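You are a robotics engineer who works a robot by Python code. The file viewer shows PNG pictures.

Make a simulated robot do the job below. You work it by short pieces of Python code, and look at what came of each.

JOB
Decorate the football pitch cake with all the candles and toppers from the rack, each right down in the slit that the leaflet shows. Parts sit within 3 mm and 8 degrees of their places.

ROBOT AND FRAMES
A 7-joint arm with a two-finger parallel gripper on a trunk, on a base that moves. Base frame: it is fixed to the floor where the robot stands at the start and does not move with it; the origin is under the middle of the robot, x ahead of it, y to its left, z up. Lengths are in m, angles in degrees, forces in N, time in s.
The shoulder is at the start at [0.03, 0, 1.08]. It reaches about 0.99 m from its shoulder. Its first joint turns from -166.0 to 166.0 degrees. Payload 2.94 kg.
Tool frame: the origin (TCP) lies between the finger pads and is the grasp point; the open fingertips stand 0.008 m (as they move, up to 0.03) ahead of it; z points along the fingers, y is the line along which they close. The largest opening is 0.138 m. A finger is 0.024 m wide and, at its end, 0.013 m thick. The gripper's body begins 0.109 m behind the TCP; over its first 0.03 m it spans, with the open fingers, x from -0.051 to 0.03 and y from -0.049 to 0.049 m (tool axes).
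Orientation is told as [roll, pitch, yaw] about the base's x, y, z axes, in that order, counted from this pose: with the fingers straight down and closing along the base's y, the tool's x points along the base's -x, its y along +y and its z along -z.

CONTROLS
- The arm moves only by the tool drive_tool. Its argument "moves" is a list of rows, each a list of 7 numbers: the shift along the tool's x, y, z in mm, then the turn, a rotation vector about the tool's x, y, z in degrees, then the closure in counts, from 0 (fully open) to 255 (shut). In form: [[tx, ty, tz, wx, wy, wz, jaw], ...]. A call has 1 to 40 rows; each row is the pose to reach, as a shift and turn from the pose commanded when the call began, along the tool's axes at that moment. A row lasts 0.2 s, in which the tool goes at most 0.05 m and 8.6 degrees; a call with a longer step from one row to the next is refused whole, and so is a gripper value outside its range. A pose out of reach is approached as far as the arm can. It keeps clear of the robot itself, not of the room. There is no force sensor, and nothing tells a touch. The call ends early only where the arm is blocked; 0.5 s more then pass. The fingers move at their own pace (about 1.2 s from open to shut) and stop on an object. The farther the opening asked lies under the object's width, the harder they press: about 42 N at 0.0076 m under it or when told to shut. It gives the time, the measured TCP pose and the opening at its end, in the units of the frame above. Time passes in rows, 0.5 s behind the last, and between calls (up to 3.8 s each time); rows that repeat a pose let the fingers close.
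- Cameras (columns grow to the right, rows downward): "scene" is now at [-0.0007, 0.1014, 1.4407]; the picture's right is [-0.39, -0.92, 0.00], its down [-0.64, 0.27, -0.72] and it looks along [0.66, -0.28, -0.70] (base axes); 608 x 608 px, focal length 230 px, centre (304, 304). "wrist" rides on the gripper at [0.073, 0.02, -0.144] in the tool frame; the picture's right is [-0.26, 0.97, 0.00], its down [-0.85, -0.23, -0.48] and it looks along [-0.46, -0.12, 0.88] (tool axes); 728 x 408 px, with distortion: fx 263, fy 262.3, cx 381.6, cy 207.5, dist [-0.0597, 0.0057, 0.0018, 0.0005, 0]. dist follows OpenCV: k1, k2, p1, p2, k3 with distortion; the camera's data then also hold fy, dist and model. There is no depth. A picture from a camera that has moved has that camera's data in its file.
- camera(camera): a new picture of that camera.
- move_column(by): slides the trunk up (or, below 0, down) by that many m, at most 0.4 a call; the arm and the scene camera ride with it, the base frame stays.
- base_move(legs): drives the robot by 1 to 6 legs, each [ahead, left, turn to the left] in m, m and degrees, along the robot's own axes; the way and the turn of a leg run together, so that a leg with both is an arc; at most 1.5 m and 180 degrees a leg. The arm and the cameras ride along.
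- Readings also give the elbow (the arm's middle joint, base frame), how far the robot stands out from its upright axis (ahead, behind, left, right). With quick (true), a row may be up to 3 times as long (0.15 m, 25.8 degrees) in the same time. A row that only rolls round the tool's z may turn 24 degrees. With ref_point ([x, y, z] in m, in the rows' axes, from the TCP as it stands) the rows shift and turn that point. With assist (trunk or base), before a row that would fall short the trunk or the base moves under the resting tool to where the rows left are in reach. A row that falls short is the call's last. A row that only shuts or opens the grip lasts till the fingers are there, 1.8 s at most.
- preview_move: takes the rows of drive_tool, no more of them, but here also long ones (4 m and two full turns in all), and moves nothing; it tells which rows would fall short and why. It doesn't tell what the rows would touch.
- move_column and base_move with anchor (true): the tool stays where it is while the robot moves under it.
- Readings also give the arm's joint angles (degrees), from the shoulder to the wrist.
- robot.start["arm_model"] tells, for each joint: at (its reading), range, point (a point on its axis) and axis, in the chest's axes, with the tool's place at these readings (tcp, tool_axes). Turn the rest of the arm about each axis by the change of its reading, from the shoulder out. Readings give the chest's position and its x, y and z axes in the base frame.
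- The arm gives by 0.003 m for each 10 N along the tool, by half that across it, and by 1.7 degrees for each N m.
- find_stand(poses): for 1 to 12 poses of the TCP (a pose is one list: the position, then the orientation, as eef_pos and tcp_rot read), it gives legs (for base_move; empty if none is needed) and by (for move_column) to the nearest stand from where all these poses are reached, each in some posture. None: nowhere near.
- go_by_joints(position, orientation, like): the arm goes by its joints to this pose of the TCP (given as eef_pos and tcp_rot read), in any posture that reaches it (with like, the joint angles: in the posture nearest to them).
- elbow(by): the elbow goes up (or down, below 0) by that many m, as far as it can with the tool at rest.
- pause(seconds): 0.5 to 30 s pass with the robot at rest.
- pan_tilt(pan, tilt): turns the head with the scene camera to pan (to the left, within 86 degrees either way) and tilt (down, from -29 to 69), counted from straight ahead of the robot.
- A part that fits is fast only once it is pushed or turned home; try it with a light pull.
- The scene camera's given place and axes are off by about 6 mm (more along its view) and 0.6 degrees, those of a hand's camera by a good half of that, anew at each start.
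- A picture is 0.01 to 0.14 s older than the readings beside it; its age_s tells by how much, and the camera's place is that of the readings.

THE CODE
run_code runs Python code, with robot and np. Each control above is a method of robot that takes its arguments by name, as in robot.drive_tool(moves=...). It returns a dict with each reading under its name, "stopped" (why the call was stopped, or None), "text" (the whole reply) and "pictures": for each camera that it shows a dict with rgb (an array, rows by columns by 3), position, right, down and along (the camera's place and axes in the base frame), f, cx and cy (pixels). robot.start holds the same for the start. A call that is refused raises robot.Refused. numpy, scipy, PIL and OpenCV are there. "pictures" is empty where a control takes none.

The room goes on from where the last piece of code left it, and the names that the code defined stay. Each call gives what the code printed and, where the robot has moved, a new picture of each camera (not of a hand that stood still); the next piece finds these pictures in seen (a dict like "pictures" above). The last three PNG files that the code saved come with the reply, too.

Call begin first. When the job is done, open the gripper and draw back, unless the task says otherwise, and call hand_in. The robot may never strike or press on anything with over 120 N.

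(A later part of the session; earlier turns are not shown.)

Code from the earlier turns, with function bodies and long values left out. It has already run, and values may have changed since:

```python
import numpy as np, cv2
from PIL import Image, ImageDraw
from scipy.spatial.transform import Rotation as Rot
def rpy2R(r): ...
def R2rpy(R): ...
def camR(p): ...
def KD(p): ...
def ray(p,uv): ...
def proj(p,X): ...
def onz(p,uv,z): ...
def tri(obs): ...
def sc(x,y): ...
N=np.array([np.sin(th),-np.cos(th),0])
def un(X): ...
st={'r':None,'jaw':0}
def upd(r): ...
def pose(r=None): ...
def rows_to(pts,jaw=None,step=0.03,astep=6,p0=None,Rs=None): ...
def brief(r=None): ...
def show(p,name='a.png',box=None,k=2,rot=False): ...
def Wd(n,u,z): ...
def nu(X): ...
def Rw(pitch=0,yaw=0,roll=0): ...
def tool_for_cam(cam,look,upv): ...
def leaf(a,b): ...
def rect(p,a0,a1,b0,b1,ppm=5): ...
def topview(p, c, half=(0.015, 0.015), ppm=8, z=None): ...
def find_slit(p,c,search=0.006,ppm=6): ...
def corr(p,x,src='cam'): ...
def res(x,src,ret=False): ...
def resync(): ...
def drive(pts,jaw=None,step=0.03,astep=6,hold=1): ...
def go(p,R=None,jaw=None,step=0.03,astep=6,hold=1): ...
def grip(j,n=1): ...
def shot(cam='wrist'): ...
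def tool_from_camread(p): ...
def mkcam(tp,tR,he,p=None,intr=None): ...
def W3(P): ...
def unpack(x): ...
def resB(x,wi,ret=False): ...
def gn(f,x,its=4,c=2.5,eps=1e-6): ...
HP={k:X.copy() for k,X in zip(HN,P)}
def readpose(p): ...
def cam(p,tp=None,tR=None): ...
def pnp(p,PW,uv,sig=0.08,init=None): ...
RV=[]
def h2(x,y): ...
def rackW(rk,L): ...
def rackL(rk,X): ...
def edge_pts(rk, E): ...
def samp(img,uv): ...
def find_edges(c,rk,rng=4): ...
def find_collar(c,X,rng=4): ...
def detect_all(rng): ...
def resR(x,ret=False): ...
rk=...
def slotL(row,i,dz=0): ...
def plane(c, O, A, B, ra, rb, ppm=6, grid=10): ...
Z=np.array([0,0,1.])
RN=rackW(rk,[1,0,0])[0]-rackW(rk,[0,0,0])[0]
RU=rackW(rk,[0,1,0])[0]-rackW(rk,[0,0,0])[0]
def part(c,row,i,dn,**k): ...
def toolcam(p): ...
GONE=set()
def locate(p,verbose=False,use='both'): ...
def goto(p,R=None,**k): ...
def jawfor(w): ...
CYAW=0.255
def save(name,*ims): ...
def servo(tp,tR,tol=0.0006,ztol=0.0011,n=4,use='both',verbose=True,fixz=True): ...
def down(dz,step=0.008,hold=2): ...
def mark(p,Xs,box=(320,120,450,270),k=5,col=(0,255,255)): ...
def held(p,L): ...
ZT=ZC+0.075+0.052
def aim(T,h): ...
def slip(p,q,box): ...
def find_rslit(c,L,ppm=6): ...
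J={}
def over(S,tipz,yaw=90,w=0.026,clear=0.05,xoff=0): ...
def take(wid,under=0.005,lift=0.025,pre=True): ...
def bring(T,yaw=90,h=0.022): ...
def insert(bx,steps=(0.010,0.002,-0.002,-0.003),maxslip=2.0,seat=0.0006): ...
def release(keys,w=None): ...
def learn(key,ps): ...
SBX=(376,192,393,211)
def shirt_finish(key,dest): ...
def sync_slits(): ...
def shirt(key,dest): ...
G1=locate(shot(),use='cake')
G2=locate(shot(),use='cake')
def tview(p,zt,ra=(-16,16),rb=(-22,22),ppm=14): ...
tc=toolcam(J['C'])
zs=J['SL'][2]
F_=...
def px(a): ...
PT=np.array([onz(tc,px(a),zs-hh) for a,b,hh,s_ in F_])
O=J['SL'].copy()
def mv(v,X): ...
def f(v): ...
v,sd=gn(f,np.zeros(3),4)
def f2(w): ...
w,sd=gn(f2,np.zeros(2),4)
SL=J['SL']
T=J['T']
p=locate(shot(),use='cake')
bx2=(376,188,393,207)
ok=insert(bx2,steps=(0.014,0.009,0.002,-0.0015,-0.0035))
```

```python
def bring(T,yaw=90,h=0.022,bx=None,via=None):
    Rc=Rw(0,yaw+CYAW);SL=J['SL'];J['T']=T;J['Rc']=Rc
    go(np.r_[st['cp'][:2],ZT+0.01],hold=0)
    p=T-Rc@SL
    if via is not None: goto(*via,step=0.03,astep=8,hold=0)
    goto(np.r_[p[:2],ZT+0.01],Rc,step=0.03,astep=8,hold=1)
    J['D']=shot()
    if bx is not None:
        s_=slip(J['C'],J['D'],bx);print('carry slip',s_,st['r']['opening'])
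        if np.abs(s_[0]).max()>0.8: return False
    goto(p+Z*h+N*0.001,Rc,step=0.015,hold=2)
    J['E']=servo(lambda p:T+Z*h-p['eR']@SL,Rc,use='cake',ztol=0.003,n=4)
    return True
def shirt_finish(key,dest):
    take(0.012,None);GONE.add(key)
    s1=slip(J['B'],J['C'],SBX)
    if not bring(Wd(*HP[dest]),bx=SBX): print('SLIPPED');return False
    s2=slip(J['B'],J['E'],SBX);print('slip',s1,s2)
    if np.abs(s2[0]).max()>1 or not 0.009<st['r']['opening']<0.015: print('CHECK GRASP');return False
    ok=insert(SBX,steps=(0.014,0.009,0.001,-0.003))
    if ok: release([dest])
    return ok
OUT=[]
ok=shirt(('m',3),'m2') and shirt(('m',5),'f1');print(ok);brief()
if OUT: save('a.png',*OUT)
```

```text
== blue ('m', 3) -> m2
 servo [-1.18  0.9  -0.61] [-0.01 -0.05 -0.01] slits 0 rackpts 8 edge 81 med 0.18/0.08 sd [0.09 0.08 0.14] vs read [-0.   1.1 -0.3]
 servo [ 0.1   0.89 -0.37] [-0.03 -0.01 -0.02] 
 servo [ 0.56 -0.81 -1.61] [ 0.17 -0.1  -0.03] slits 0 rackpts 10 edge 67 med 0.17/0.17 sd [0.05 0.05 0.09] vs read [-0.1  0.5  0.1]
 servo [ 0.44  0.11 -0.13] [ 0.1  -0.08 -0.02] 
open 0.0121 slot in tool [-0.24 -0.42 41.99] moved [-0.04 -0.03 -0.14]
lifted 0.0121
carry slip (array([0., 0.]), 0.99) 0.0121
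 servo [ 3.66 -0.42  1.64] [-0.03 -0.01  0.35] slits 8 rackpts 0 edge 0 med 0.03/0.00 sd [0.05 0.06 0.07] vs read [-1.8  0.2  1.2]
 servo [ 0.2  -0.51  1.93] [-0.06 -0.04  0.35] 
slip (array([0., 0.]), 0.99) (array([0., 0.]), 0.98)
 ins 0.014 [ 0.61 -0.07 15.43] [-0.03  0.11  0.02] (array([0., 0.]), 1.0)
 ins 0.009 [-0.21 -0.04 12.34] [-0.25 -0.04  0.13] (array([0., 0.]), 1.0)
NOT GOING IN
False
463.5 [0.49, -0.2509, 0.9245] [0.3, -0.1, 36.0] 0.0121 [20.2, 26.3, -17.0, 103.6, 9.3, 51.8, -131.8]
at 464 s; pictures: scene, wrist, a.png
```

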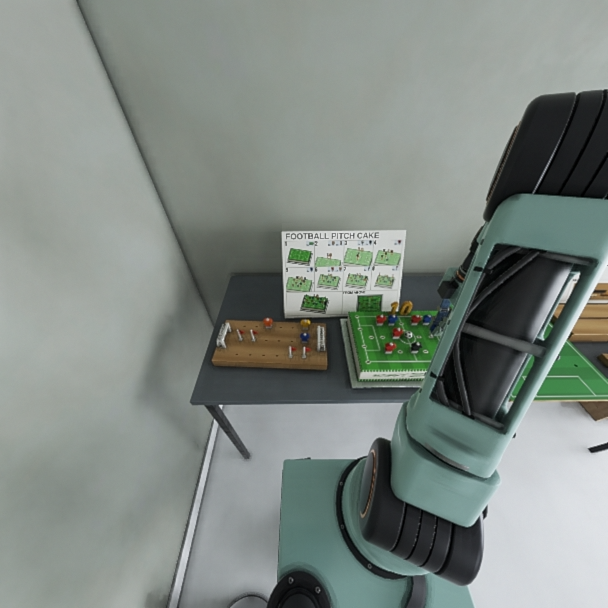

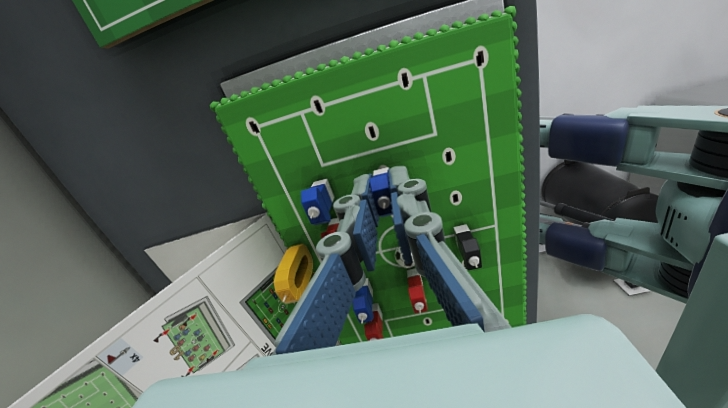

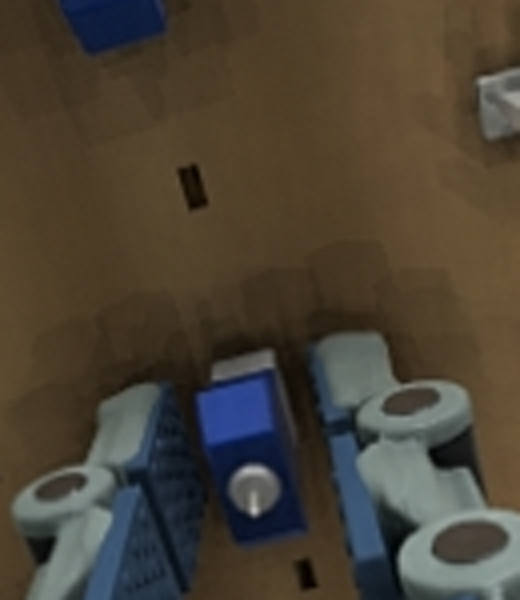

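```python
SL=J['SL'];T=J['T'];down(-0.010,step=0.004)
OFF=Wd(-0.0004,-0.0003,0)
J['E']=servo(lambda p:T+OFF+Z*0.018-p['eR']@SL,J['Rc'],use='cake',ztol=0.002,tol=0.00055)
print(slip(J['B'],J['E'],SBX),np.round(nu(held(J['E'],SL)-T)*1000,2))
ok=insert(SBX,steps=(0.013,0.009,0.001,-0.003));print(ok)
if ok: release(['m2']);save('a.png',mark(J['F'],[T+Z*0.04],box=(320,80,450,230),k=4))
```

```text
servo [-1.32 -0.42 -2.94] [ 0.12 -0.    0.35] slits 8 rackpts 0 edge 0 med 0.07/0.00 sd [0.06 0.07 0.07] vs read [-1.8  0.8 -0.2]
 servo [-0.35 -0.54 -0.06] [-0.05  0.    0.35] 
(array([-0.125,  0.   ]), 0.96) [-0.05  0.24 18.06]
 ins 0.013 [-0.88  0.24 12.92] [0.04 0.03 0.01] (array([0., 0.]), 1.0)
 ins 0.009 [0.15 0.13 8.33] [0.19 0.1  0.03] (array([0., 0.]), 1.0)
 ins 0.001 [0.2  0.16 1.12] [0.04 0.28 0.  ] (array([0., 0.]), 1.0)
 ins -0.003 [ 0.12  0.18 -0.94] [ 0.03  0.   -0.03] (array([0., 0.]), 1.0)
True
at 478 s; pictures: scene, wrist, a.png
```

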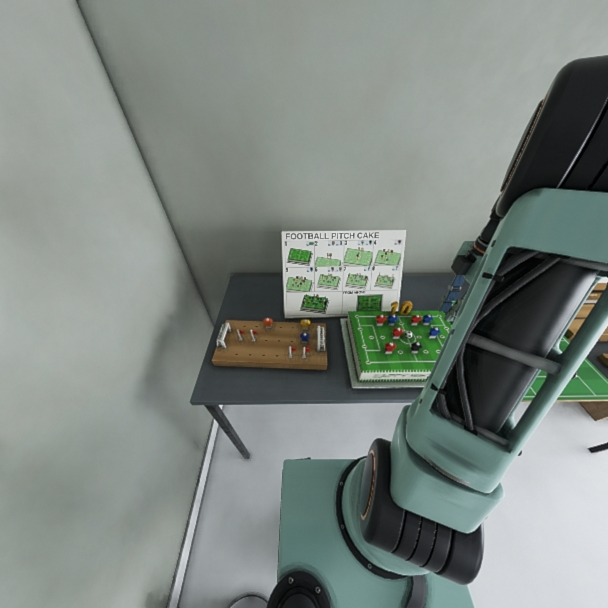

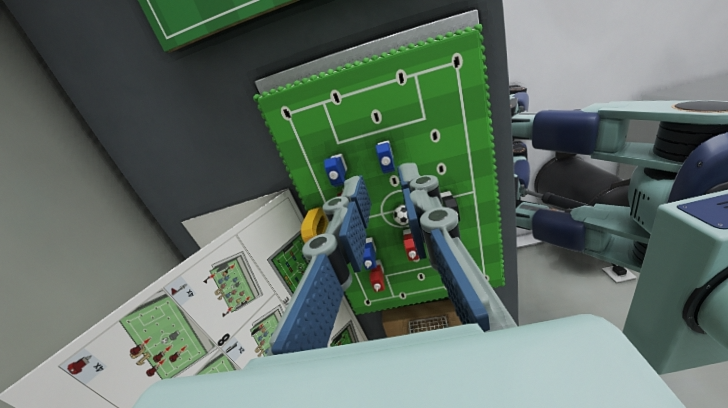

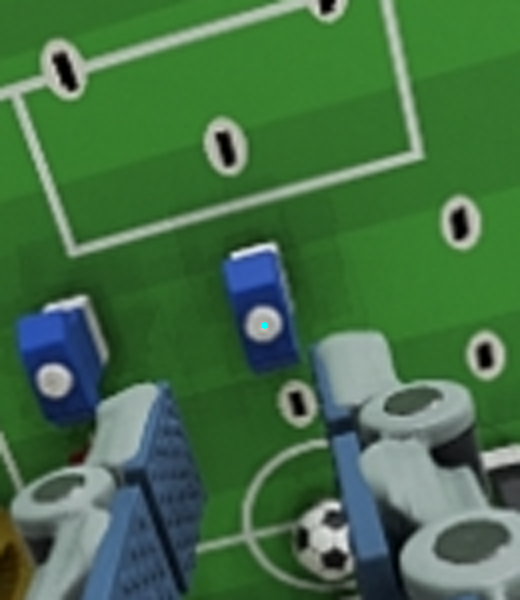

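```python
def insert_retry(bx,steps=(0.014,0.009,0.001,-0.003),tries=2,**k):
    SL,T=J['SL'],J['T']
    for t in range(tries+1):
        if insert(bx,steps=steps,**k): return True
        p=J['I'][-1];e=nu(held(p,SL)-T)
        if t==tries or np.abs(slip(J['E'],p,bx)[0]).max()>1: return False
        down(e[2]-0.023,step=0.004)
        J['E']=servo(lambda p:T+Z*0.019-p['eR']@SL,J['Rc'],use='cake',ztol=0.002,tol=0.00055)
def shirt_finish(key,dest):
    take(0.012,None);GONE.add(key)
    s1=slip(J['B'],J['C'],SBX)
    if not bring(Wd(*HP[dest]),bx=SBX): print('SLIPPED');return False
    s2=slip(J['B'],J['E'],SBX);print('slip',s1,s2)
    if np.abs(s2[0]).max()>1 or not 0.009<st['r']['opening']<0.015: print('CHECK GRASP');return False
    ok=insert_retry(SBX)
    if ok: release([dest])
    return ok
OUT=[]
ok=shirt(('m',5),'f1') and shirt(('b',2),'m3');print(ok);brief()
if OUT: save('a.png',*OUT)
```

```text
== blue ('m', 5) -> f1
 servo [-1.22  1.11 -2.31] [-0.18  0.02  0.14] slits 0 rackpts 6 edge 60 med 0.16/0.12 sd [0.15 0.1  0.2 ] vs read [-0.1 -0.1  0.1]
 servo [ 0.75 -0.14  0.82] [-0.1  -0.01  0.17] 
 servo [ 1.27 -0.35  0.67] [-0.1  -0.01  0.14] slits 0 rackpts 6 edge 43 med 0.16/0.13 sd [0.1  0.07 0.14] vs read [0.6 0.4 0.1]
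 servo [ 0.09 -0.39  0.85] [-0.08 -0.02  0.14] 
open 0.012 slot in tool [ 0.33 -0.09 41.1 ] moved [-0.14 -0.13 -0.04]
lifted 0.012
carry slip (array([0., 0.]), 0.99) 0.012
 servo [ 0.95 -1.23 -0.91] [-0.16 -0.02  0.22] slits 11 rackpts 0 edge 0 med 0.02/0.00 sd [0.05 0.05 0.08] vs read [-2.   0.2  0.4]
 servo [-0.05 -0.32 -0.9 ] [-0.18 -0.1   0.24] 
slip (array([0., 0.]), 0.98) (array([ 0.   , -0.125]), 0.97)
 ins 0.014 [-0.18  0.02 11.93] [ 0.1  -0.05  0.01] (array([0., 0.]), 1.0)
 ins 0.009 [-0.09 -0.04  8.08] [ 0.29 -0.29  0.08] (array([0., 0.]), 1.0)
 ins 0.001 [-0.09  0.38  0.52] [-0.12 -0.34  0.01] (array([0., 0.]), 1.0)
 ins -0.003 [-0.06  0.09 -1.25] [-0.01 -0.33  0.07] (array([0., 0.]), 1.0)
== orange ('b', 2) -> m3
 servo [-0.3   0.91  1.45] [-0.21 -0.05  0.23] slits 0 rackpts 12 edge 75 med 0.13/0.22 sd [0.1  0.09 0.16] vs read [ 0.2 -0.2 -0.2]
 servo [0.92 0.37 1.49] [-0.19 -0.04  0.22] slits 0 rackpts 12 edge 70 med 0.29/0.21 sd [0.06 0.06 0.12] vs read [ 0.4  0.1 -0.5]
 servo [-0.11  0.31 -0.28] [-0.21 -0.04  0.23] 
open 0.012 slot in tool [-0.12  0.19 42.28] moved [-0. -0.  0.]
lifted 0.012
carry slip (array([0., 0.]), 0.99) 0.012
 servo [ 0.47  0.19 -0.93] [-0.07 -0.19  0.14] slits 5 rackpts 0 edge 0 med 0.02/0.00 sd [0.08 0.08 0.1 ] vs read [-1.3  0.1  0.3]
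slip (array([0., 0.]), 0.99) (array([ 0.   , -0.125]), 0.99)
 ins 0.014 [-0.96  0.24 13.38] [ 0.06 -0.14 -0.  ] (array([0., 0.]), 1.0)
 ins 0.009 [-0.69  0.55  7.56] [-0.08 -0.24  0.02] (array([0., 0.]), 1.0)
 ins 0.001 [-0.64  0.51 -0.41] [ 0.02 -0.06  0.02] (array([0., 0.]), 1.0)
 ins -0.003 [-0.66  0.67 -1.02] [-0.03 -0.14  0.09] (array([0., 0.]), 1.0)
True
526.9 [0.4611, -0.2692, 0.9983] [0.1, -0.1, 36.1] 0.0247 [22.2, 23.3, -19.4, 94.9, 8.4, 63.4, -134.4]
at 527 s; pictures: scene, wrist, a.png
```

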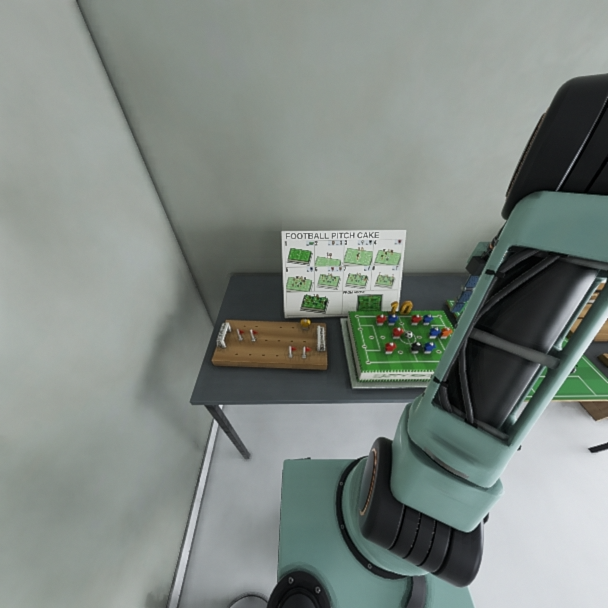

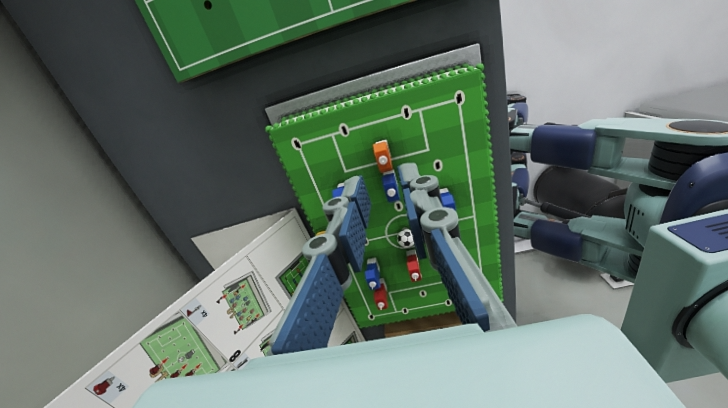

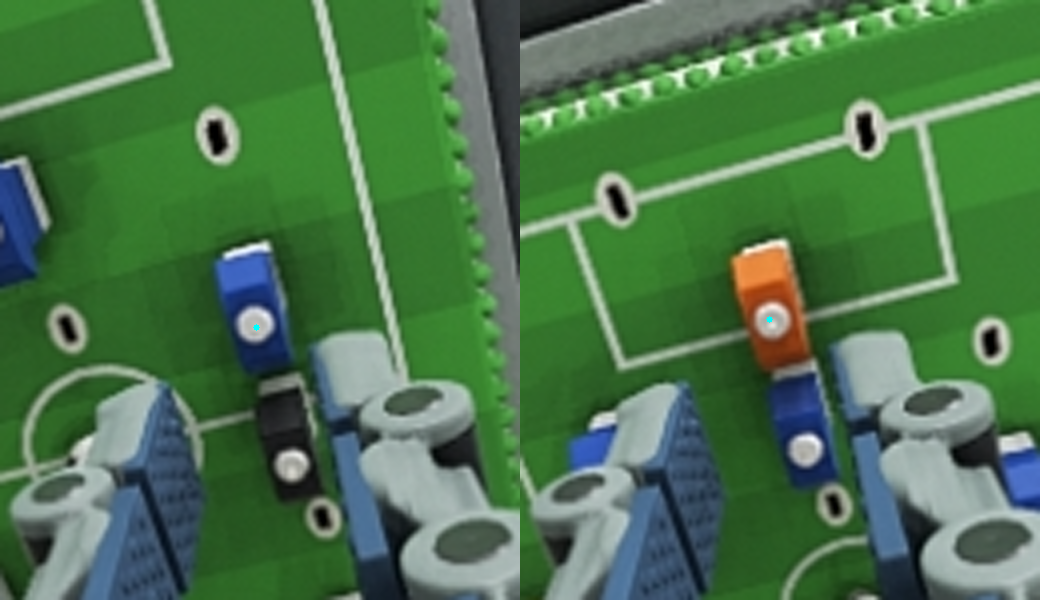

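```python
OUT=[]
ok=shirt(('b',5),'m-3');print(ok);brief()
if ok:
    sync_slits();GV=[]
    for n,u,z,ya in [(0.50,0.60,0.96,90),(0.50,0.66,0.94,90),(0.50,0.86,0.94,90),(0.50,0.93,0.94,90),(0.52,0.86,0.94,0),(0.50,0.93,0.94,0),(0.50,0.66,0.94,0),(0.52,0.56,0.96,0)]:
        goto(Wd(n,u,max(z,0.96)),Rw(0,ya),step=0.035,astep=8,hold=0) if len(GV) else goto(Wd(n,u,ZT),Rw(0,ya),hold=0)
        goto(Wd(n,u,z),Rw(0,ya),hold=2);GV.append(locate(shot(),True))
    brief()
    save('a.png',*OUT)
    def crop(p,X,r=60,k=4):
        uv=proj(cam(p),X).astype(int);im=np.pad(p['rgb'],((r,r),(r,r),(0,0)))
        return show(im,None,box=(uv[0],uv[1],uv[0]+2*r,uv[1]+2*r),k=k)
    GL=rackW(rk,[0,0.147,0.02])[0];GR=rackW(rk,[0,-0.147,0.02])[0]
    Image.fromarray(np.vstack([np.hstack([crop(GV[i],GL) for i in (2,4,5)]),np.hstack([crop(GV[i],GR) for i in (0,6,7)])])).save('b.png')
```

```text
== yellow ('b', 5) -> m-3
 servo [ 0.37 -0.63  1.15] [ 0.1  -0.02  0.07] slits 0 rackpts 12 edge 80 med 0.10/0.16 sd [0.15 0.1  0.19] vs read [-0.2  0.5  0.4]
 servo [ 0.5  -0.35 -0.41] [ 0.15 -0.01  0.1 ] slits 0 rackpts 10 edge 58 med 0.13/0.14 sd [0.12 0.08 0.16] vs read [ 1.  -0.3 -0.2]
open 0.012 slot in tool [ 0.13 -0.34 42.43] moved [ 0.07 -0.12  0.02]
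lifted 0.012
carry slip (array([0., 0.]), 1.0) 0.012
 servo [ 0.   -0.17 -0.46] [ 0.01 -0.02  0.34] slits 5 rackpts 0 edge 0 med 0.03/0.00 sd [0.07 0.07 0.08] vs read [-0.1  0.7  0.1]
slip (array([0., 0.]), 0.99) (array([0.125, 0.   ]), 0.99)
 ins 0.014 [-0.63 -0.08 13.75] [-0.03 -0.03 -0.04] (array([0., 0.]), 1.0)
 ins 0.009 [-0.65 -0.05  8.46] [-0.03 -0.03 -0.04] (array([0., 0.]), 1.0)
 ins 0.001 [ 0.07 -0.22  1.06] [-0.01 -0.01 -0.04] (array([0., 0.]), 1.0)
 ins -0.003 [-0.15 -0.21 -1.1 ] [-0.    0.02 -0.05] (array([0., 0.]), 1.0)
True
547.7 [0.6402, -0.1413, 0.9991] [0.1, 0.0, 35.9] 0.024 [-1.8, 9.1, -14.8, 113.8, 2.6, 57.5, -104.4]
slits 1 rackpts 6 edge 58 med 0.07/0.15 sd [0.13 0.17 0.14] vs read [-0.2  0.  -0.7]
slits 0 rackpts 7 edge 83 med 0.13/0.18 sd [0.14 0.14 0.18] vs read [ 0.5  0.3 -0.9]
slits 0 rackpts 7 edge 57 med 0.10/0.12 sd [0.14 0.14 0.2 ] vs read [ 0.5  0.7 -1. ]
slits 0 rackpts 3 edge 44 med 0.16/0.08 sd [0.15 0.16 0.25] vs read [ 0.8  0.1 -0.7]
slits 2 rackpts 12 edge 106 med 0.13/0.11 sd [0.11 0.12 0.21] vs read [ 0.8  0.1 -1. ]
slits 2 rackpts 13 edge 46 med 0.11/0.23 sd [0.15 0.17 0.31] vs read [0.2 0.5 0.1]
slits 6 rackpts 12 edge 105 med 0.11/0.17 sd [0.07 0.07 0.06] vs read [ 0.1  0.5 -0.2]
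slits 8 rackpts 13 edge 75 med 0.09/0.20 sd [0.07 0.07 0.05] vs read [ 0.4 -0.2 -0.1]
565.9 [0.7577, -0.0926, 0.9606] [0.2, 0.1, -54.1] 0.024 [-28.6, 16.6, -26.5, 112.3, 9.4, 53.2, -2.9]
at 566 s; pictures: scene, wrist, a.png, b.png
```

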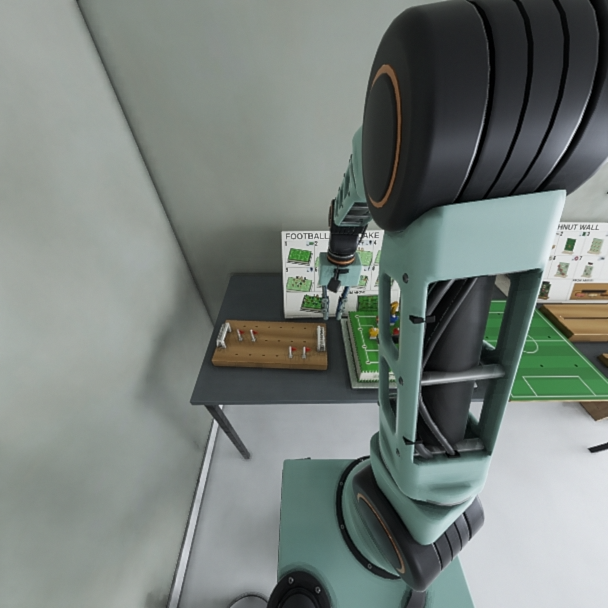

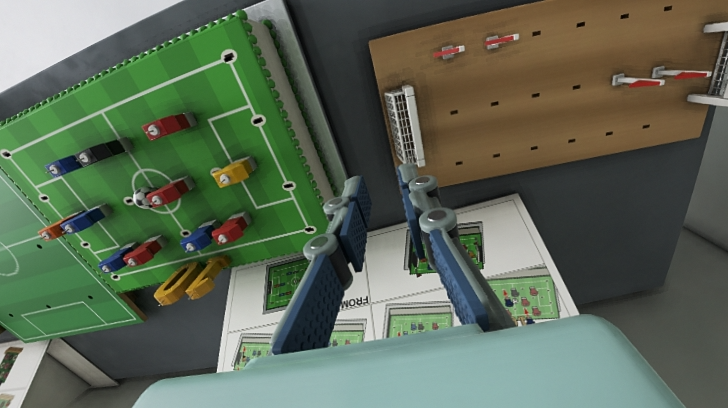

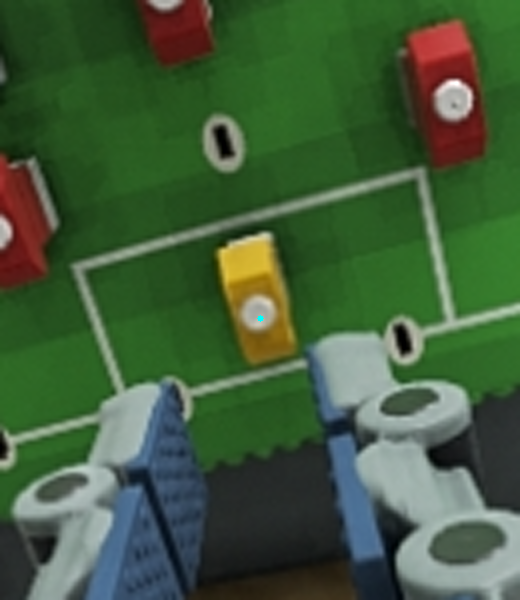

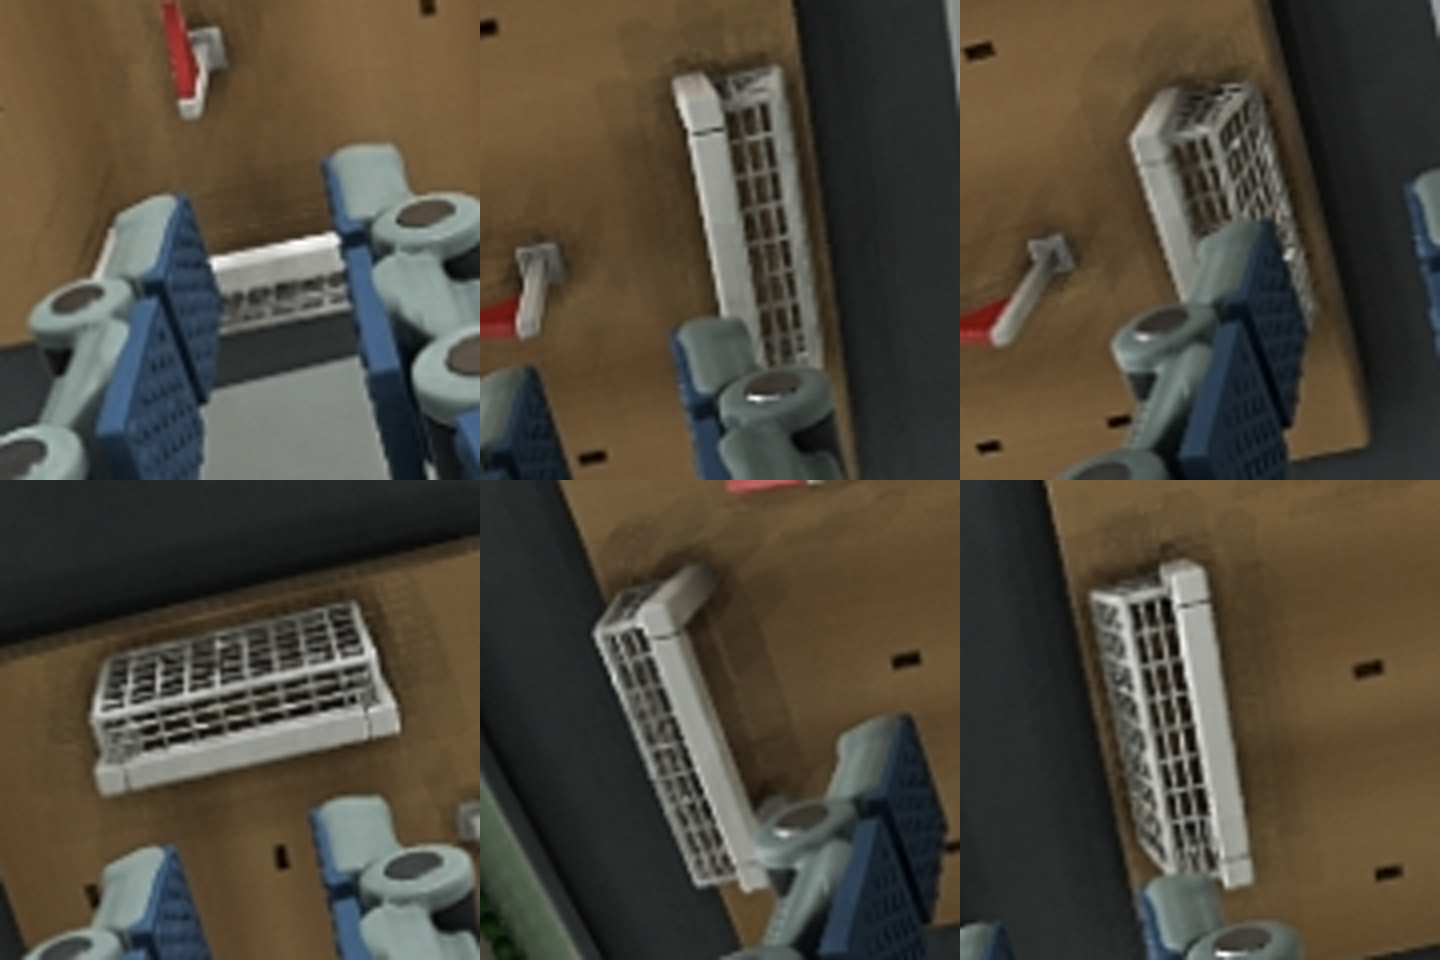

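```python
def gv(p,u,z): return plane(cam(p),rackW(rk,[0,u,z])[0],-RU,RN,(-22,22),(-45,45),ppm=6,grid=5)
z=0.042
top=np.hstack([gv(p,0.1455,z) for p in (GV[1],GV[3],GV[4],GV[7],RV[12])])
bot=np.hstack([gv(p,-0.1455,z) for p in (GV[0],GV[1],GV[4],GV[6],GV[7])])
Image.fromarray(np.vstack([top,bot])).save('a.png')
for p in (GV[1],GV[3],GV[4],GV[7],RV[12],GV[0],GV[6]): print(rackL(rk,cam(p)['position'])*1000)
```

```text
[ -19.4578 -152.3365  255.7725]
[-31.469  115.8697 257.473 ]
[-65.5697 135.6457 254.9832]
[ -52.9613 -163.7082  277.0671]
[-39.3899  95.5803 272.7868]
[ -17.1282 -212.6941  276.7658]
[-77.698  -63.8203 256.6713]
at 566 s; pictures: a.png
```

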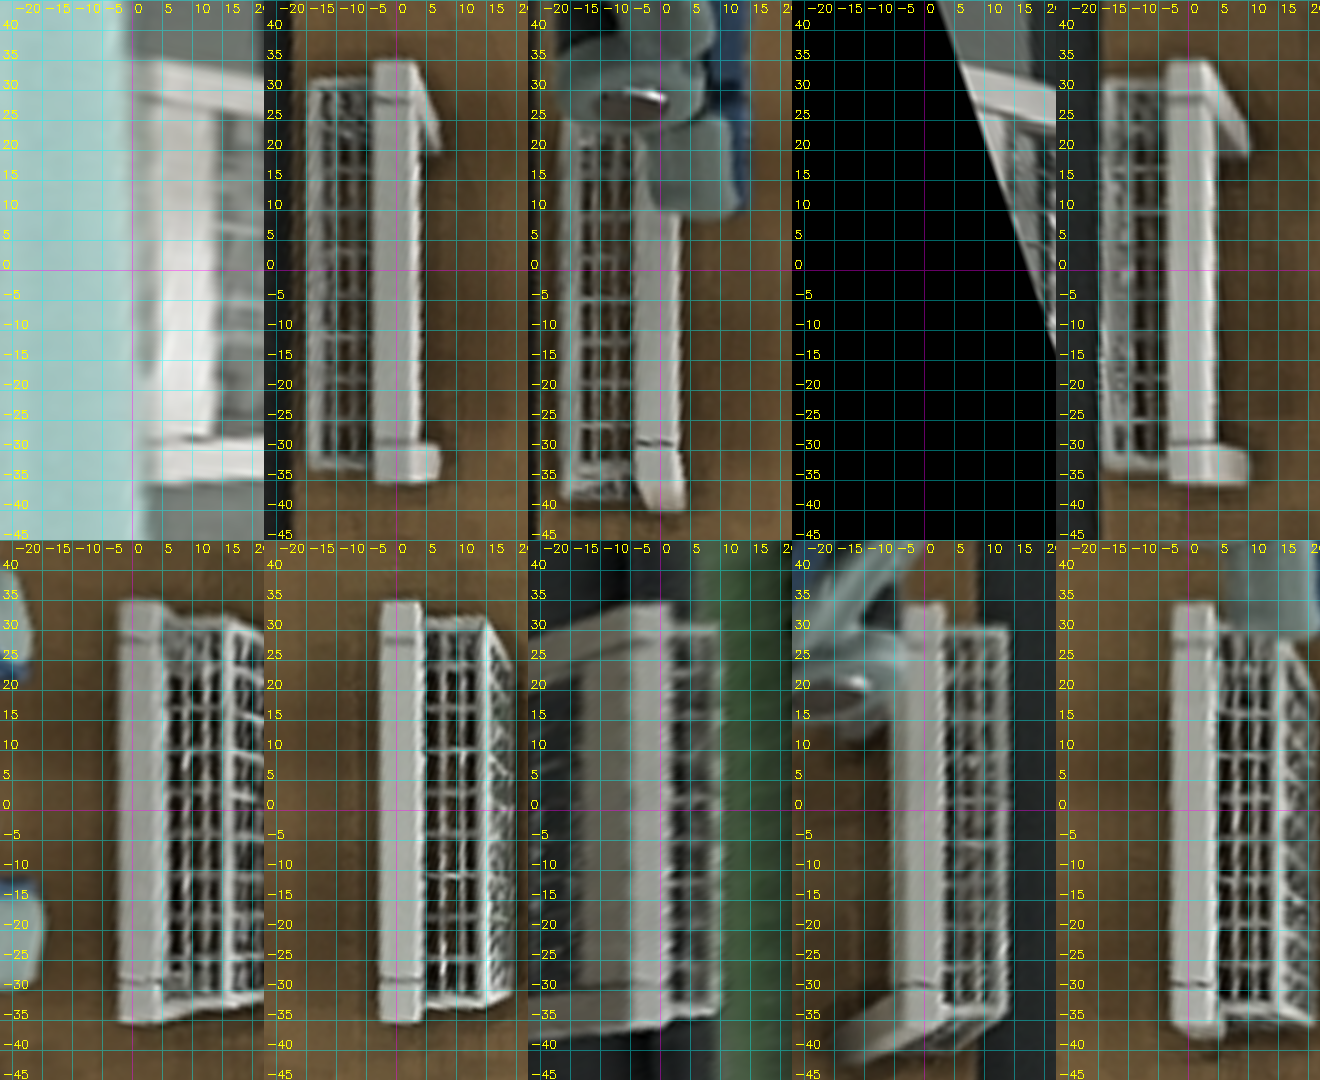

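```python
SGL=rackW(rk,[0,0.1461,0])[0];SGR=rackW(rk,[0,-0.14625,0])[0]
over(SGL,0.010,w=0.084,clear=0.048);brief()
def gpts(S,A): return [S+A*s*0.032+Z*z for s in(-1,1) for z in(0,0.0405)]
save('a.png',mark(J['A'],gpts(SGL,RN),box=(280,130,490,270),k=6))
```

```text
servo [-2.09 -1.65 -1.45] [ 0.07 -0.23  0.04] slits 0 rackpts 5 edge 45 med 0.21/0.17 sd [0.12 0.13 0.19] vs read [-0.1  0.7 -0.6]
 servo [ 1.29  0.07 -1.16] [ 0.06 -0.18  0.03] 
 servo [ 0.2   0.13 -1.38] [ 0.03 -0.18  0.03] 
 servo [ 1.11  2.56 -0.77] [-0.02 -0.21  0.02] slits 0 rackpts 5 edge 36 med 0.27/0.27 sd [0.08 0.09 0.15] vs read [-0.7 -0.2 -0.3]
 servo [ 0.17 -0.12 -0.72] [ 0.08 -0.21 -0.02] 
574.5 [1.0183, 0.1039, 0.8696] [0.2, 0.1, 33.3] 0.0855 [-43.5, 40.7, -2.8, 87.3, 2.4, 52.3, -47.7]
at 575 s; pictures: scene, wrist, a.png
```

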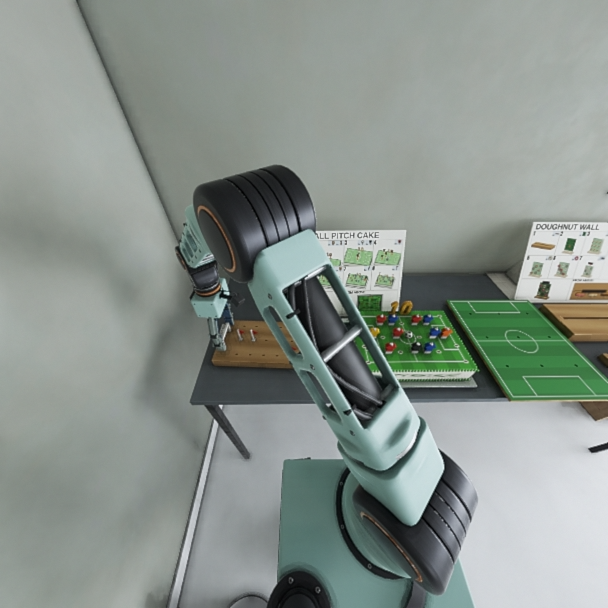

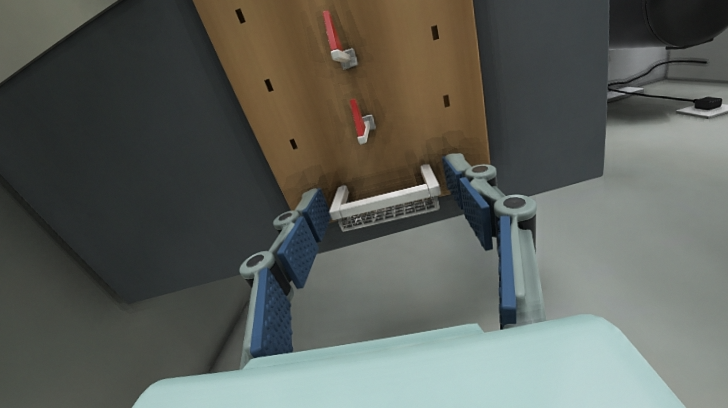

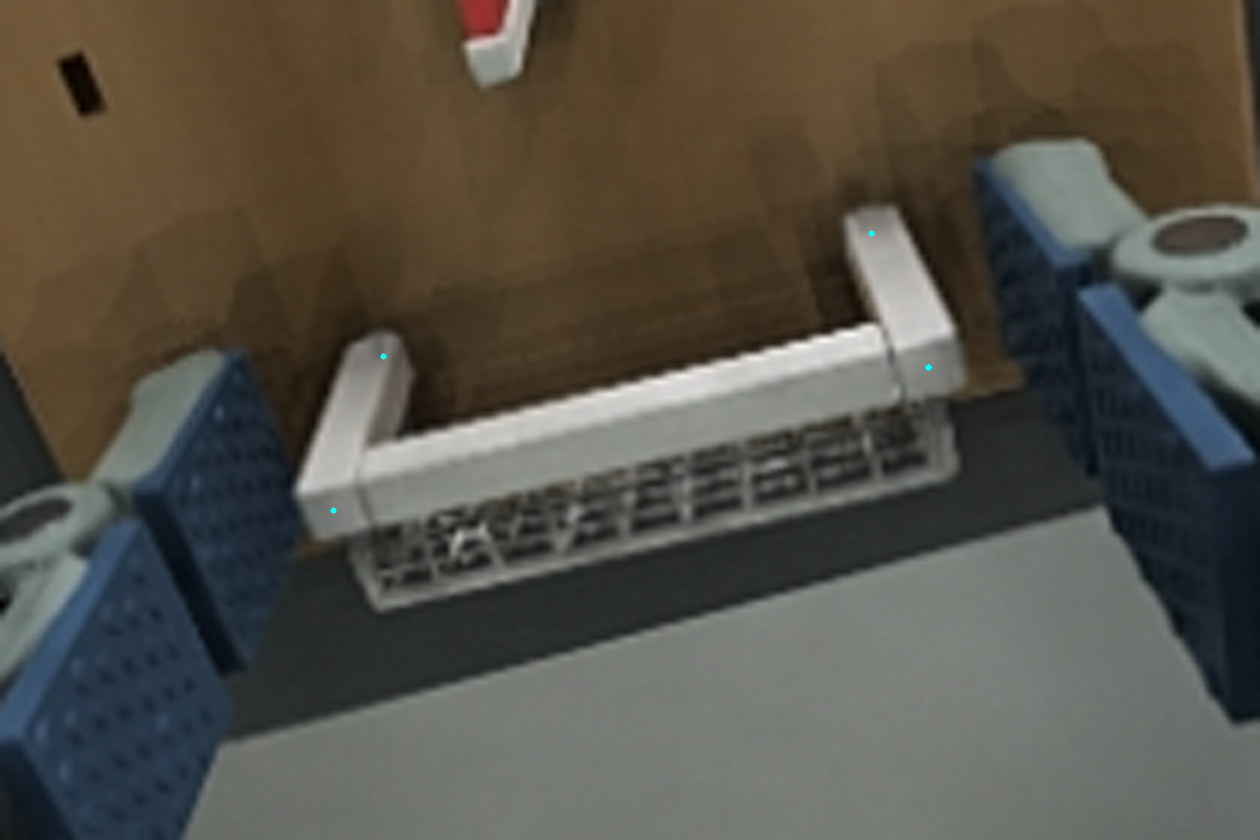

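```python
take(0.0705,0.010)
GBX=(345,188,425,226)
print(slip(J['A'],J['B'],GBX),slip(J['B'],J['C'],(350,196,420,214)))
C_=J['C'];SL=J['SL']
print('goal yaw in tool',np.degrees(np.arctan2(*(J['B']['eR'].T@RN)[:2])))
def hg(p): return [held(p,J['SL']+[0,s*0.032,z]) for s in(-1,1) for z in(0,-0.0405,0.012)]
Image.fromarray(np.vstack([mark(J['B'],gpts(SGL,RN),box=(290,140,480,240),k=6),mark(C_,hg(C_),box=(290,140,480,240),k=6)])).save('a.png')
```

```text
open 0.071 slot in tool [ 0.1  -0.18 40.89] moved [0.05 0.05 0.16]
lifted 0.071
(array([ 0.   , -0.125]), 0.98) (array([ 0.   , -0.125]), 0.99)
goal yaw in tool -179.9918138715856
at 578 s; pictures: scene, wrist, a.png
```

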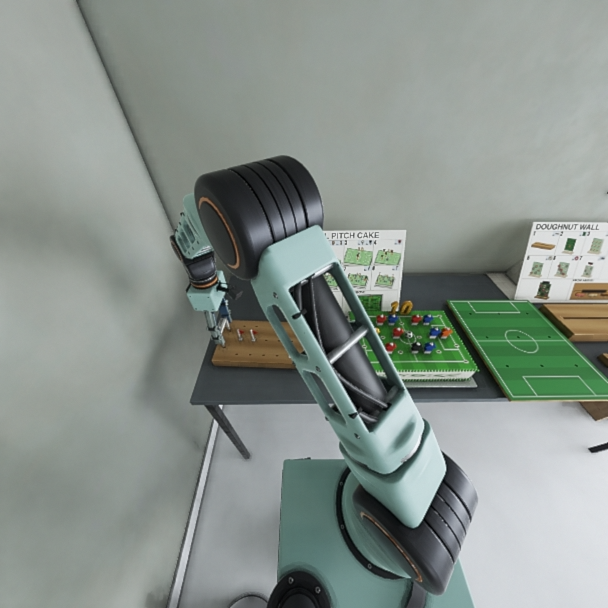

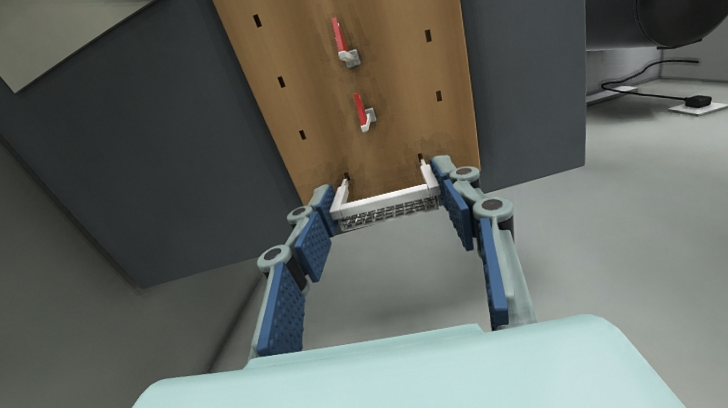

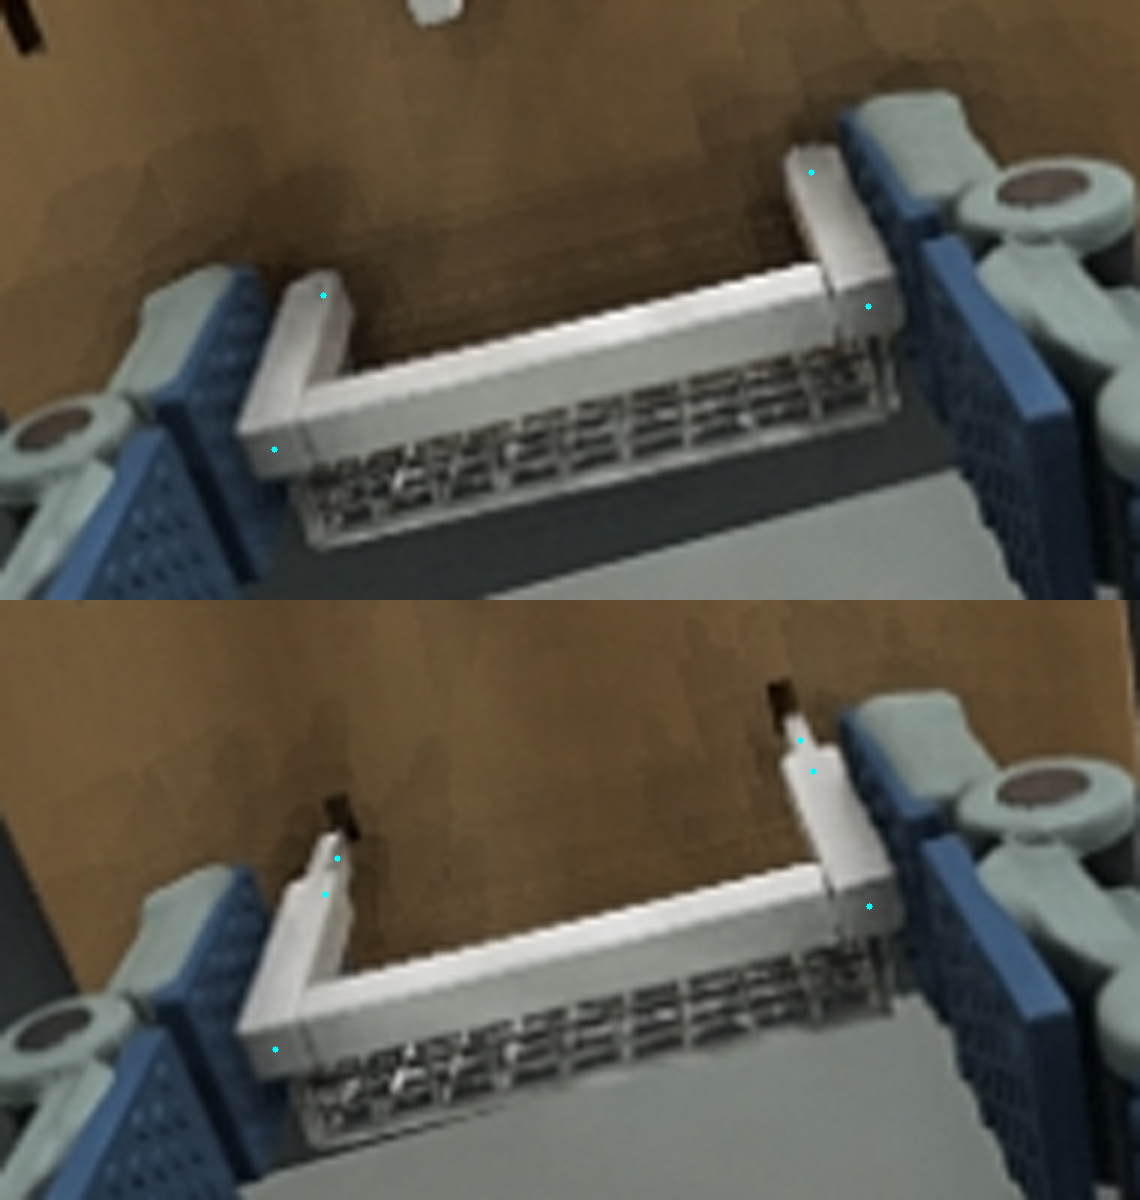

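```python
GBX=(350,196,420,214)
TGL=Wd(*(HP['gbL']+HP['gfL'])/2);TGR=Wd(*(HP['gbR']+HP['gfR'])/2)
ok=bring(TGL,bx=GBX,h=0.024);print(ok)
E=J['E'];print(E['err'])
save('a.png',mark(E,hg(E)+[Wd(*HP['gbL']),Wd(*HP['gfL'])],box=(290,130,480,240),k=7))
```

```text
carry slip (array([0., 0.]), 0.98) 0.071
 servo [-0.09 -0.79  1.5 ] [-0.24 -0.07  0.19] slits 4 rackpts 0 edge 0 med 0.02/0.00 sd [0.07 0.07 0.1 ] vs read [-0.1  0.1 -0.9]
 servo [0.04 0.23 0.62] [-0.23  0.01  0.2 ] 
True
{'m-2': [0.08, 0.05], 'f-1': [-0.0, -0.05], 'cbL': [-0.03, -0.02], 'cfL': [-0.04, 0.02]}
at 585 s; pictures: scene, wrist, a.png
```

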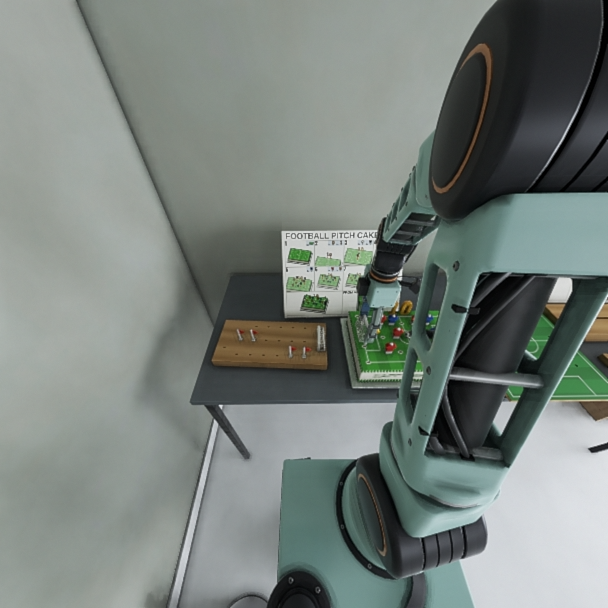

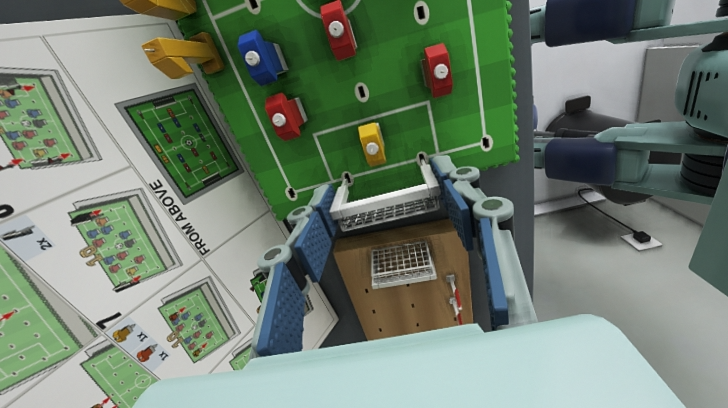

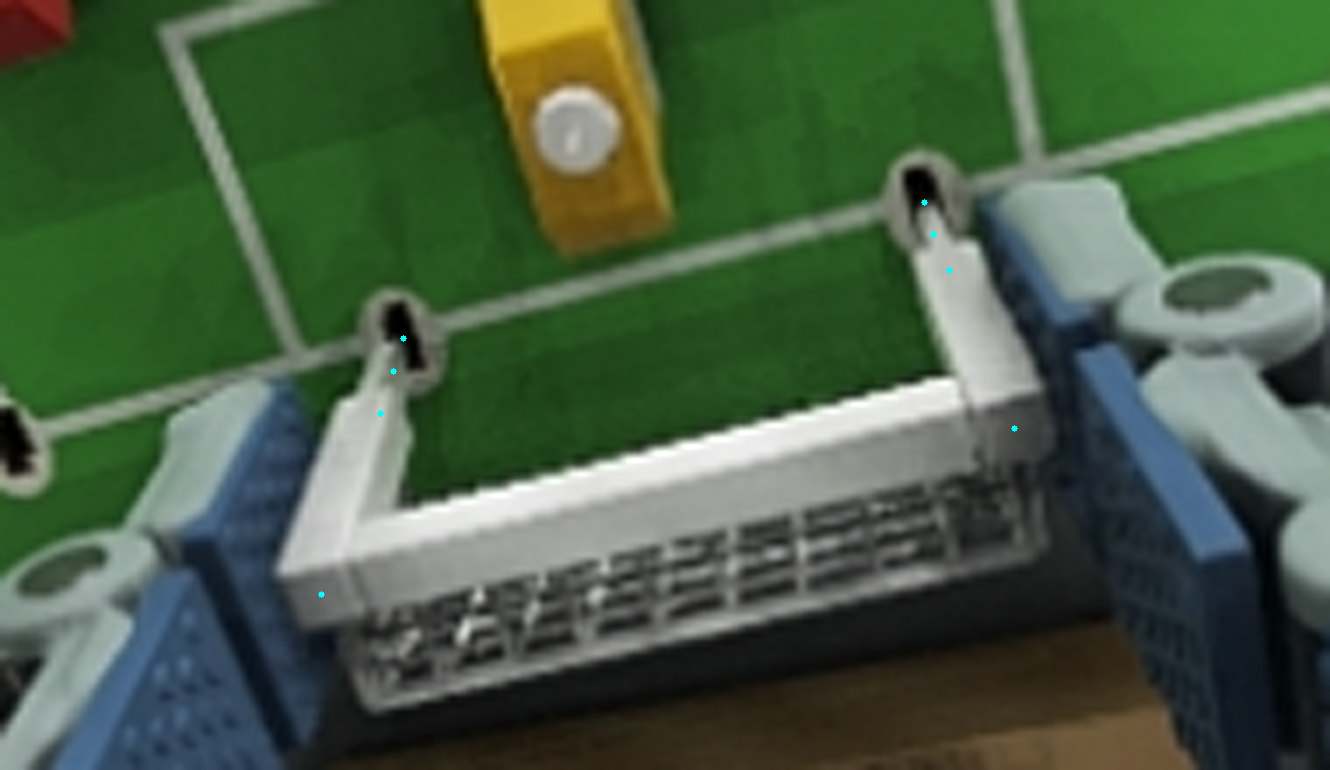

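```python
ok=insert_retry(GBX,steps=(0.016,0.011,0.006,0.001,-0.003),tries=1);print(ok)
p=J['I'][-1];ims=[mark(p,hg(p),box=(290,130,480,240),k=6)]
if ok:
    release(['gbL','gfL'],w=0.086);ims.append(mark(J['F'],gpts(TGL,N),box=(290,100,480,210),k=6))
Image.fromarray(np.vstack(ims)).save('a.png')
```

```text
ins 0.016 [-0.89 -0.21 16.74] [ 0.05  0.03 -0.02] (array([0., 0.]), 0.99)
 ins 0.011 [-0.82 -0.92 11.19] [-0.06  0.05  0.04] (array([0., 0.]), 0.99)
 ins 0.006 [ 0.02 -0.81  6.57] [-0.23  0.12  0.14] (array([0.125, 0.   ]), 0.98)
 ins 0.001 [-0.01 -0.93  0.57] [-0.02  0.11  0.01] (array([0.   , 0.125]), 0.96)
 ins -0.003 [-0.37 -1.03 -0.76] [-0.04  0.24 -0.02] (array([0.125, 0.125]), 0.94)
True
at 594 s; pictures: scene, wrist, a.png
```

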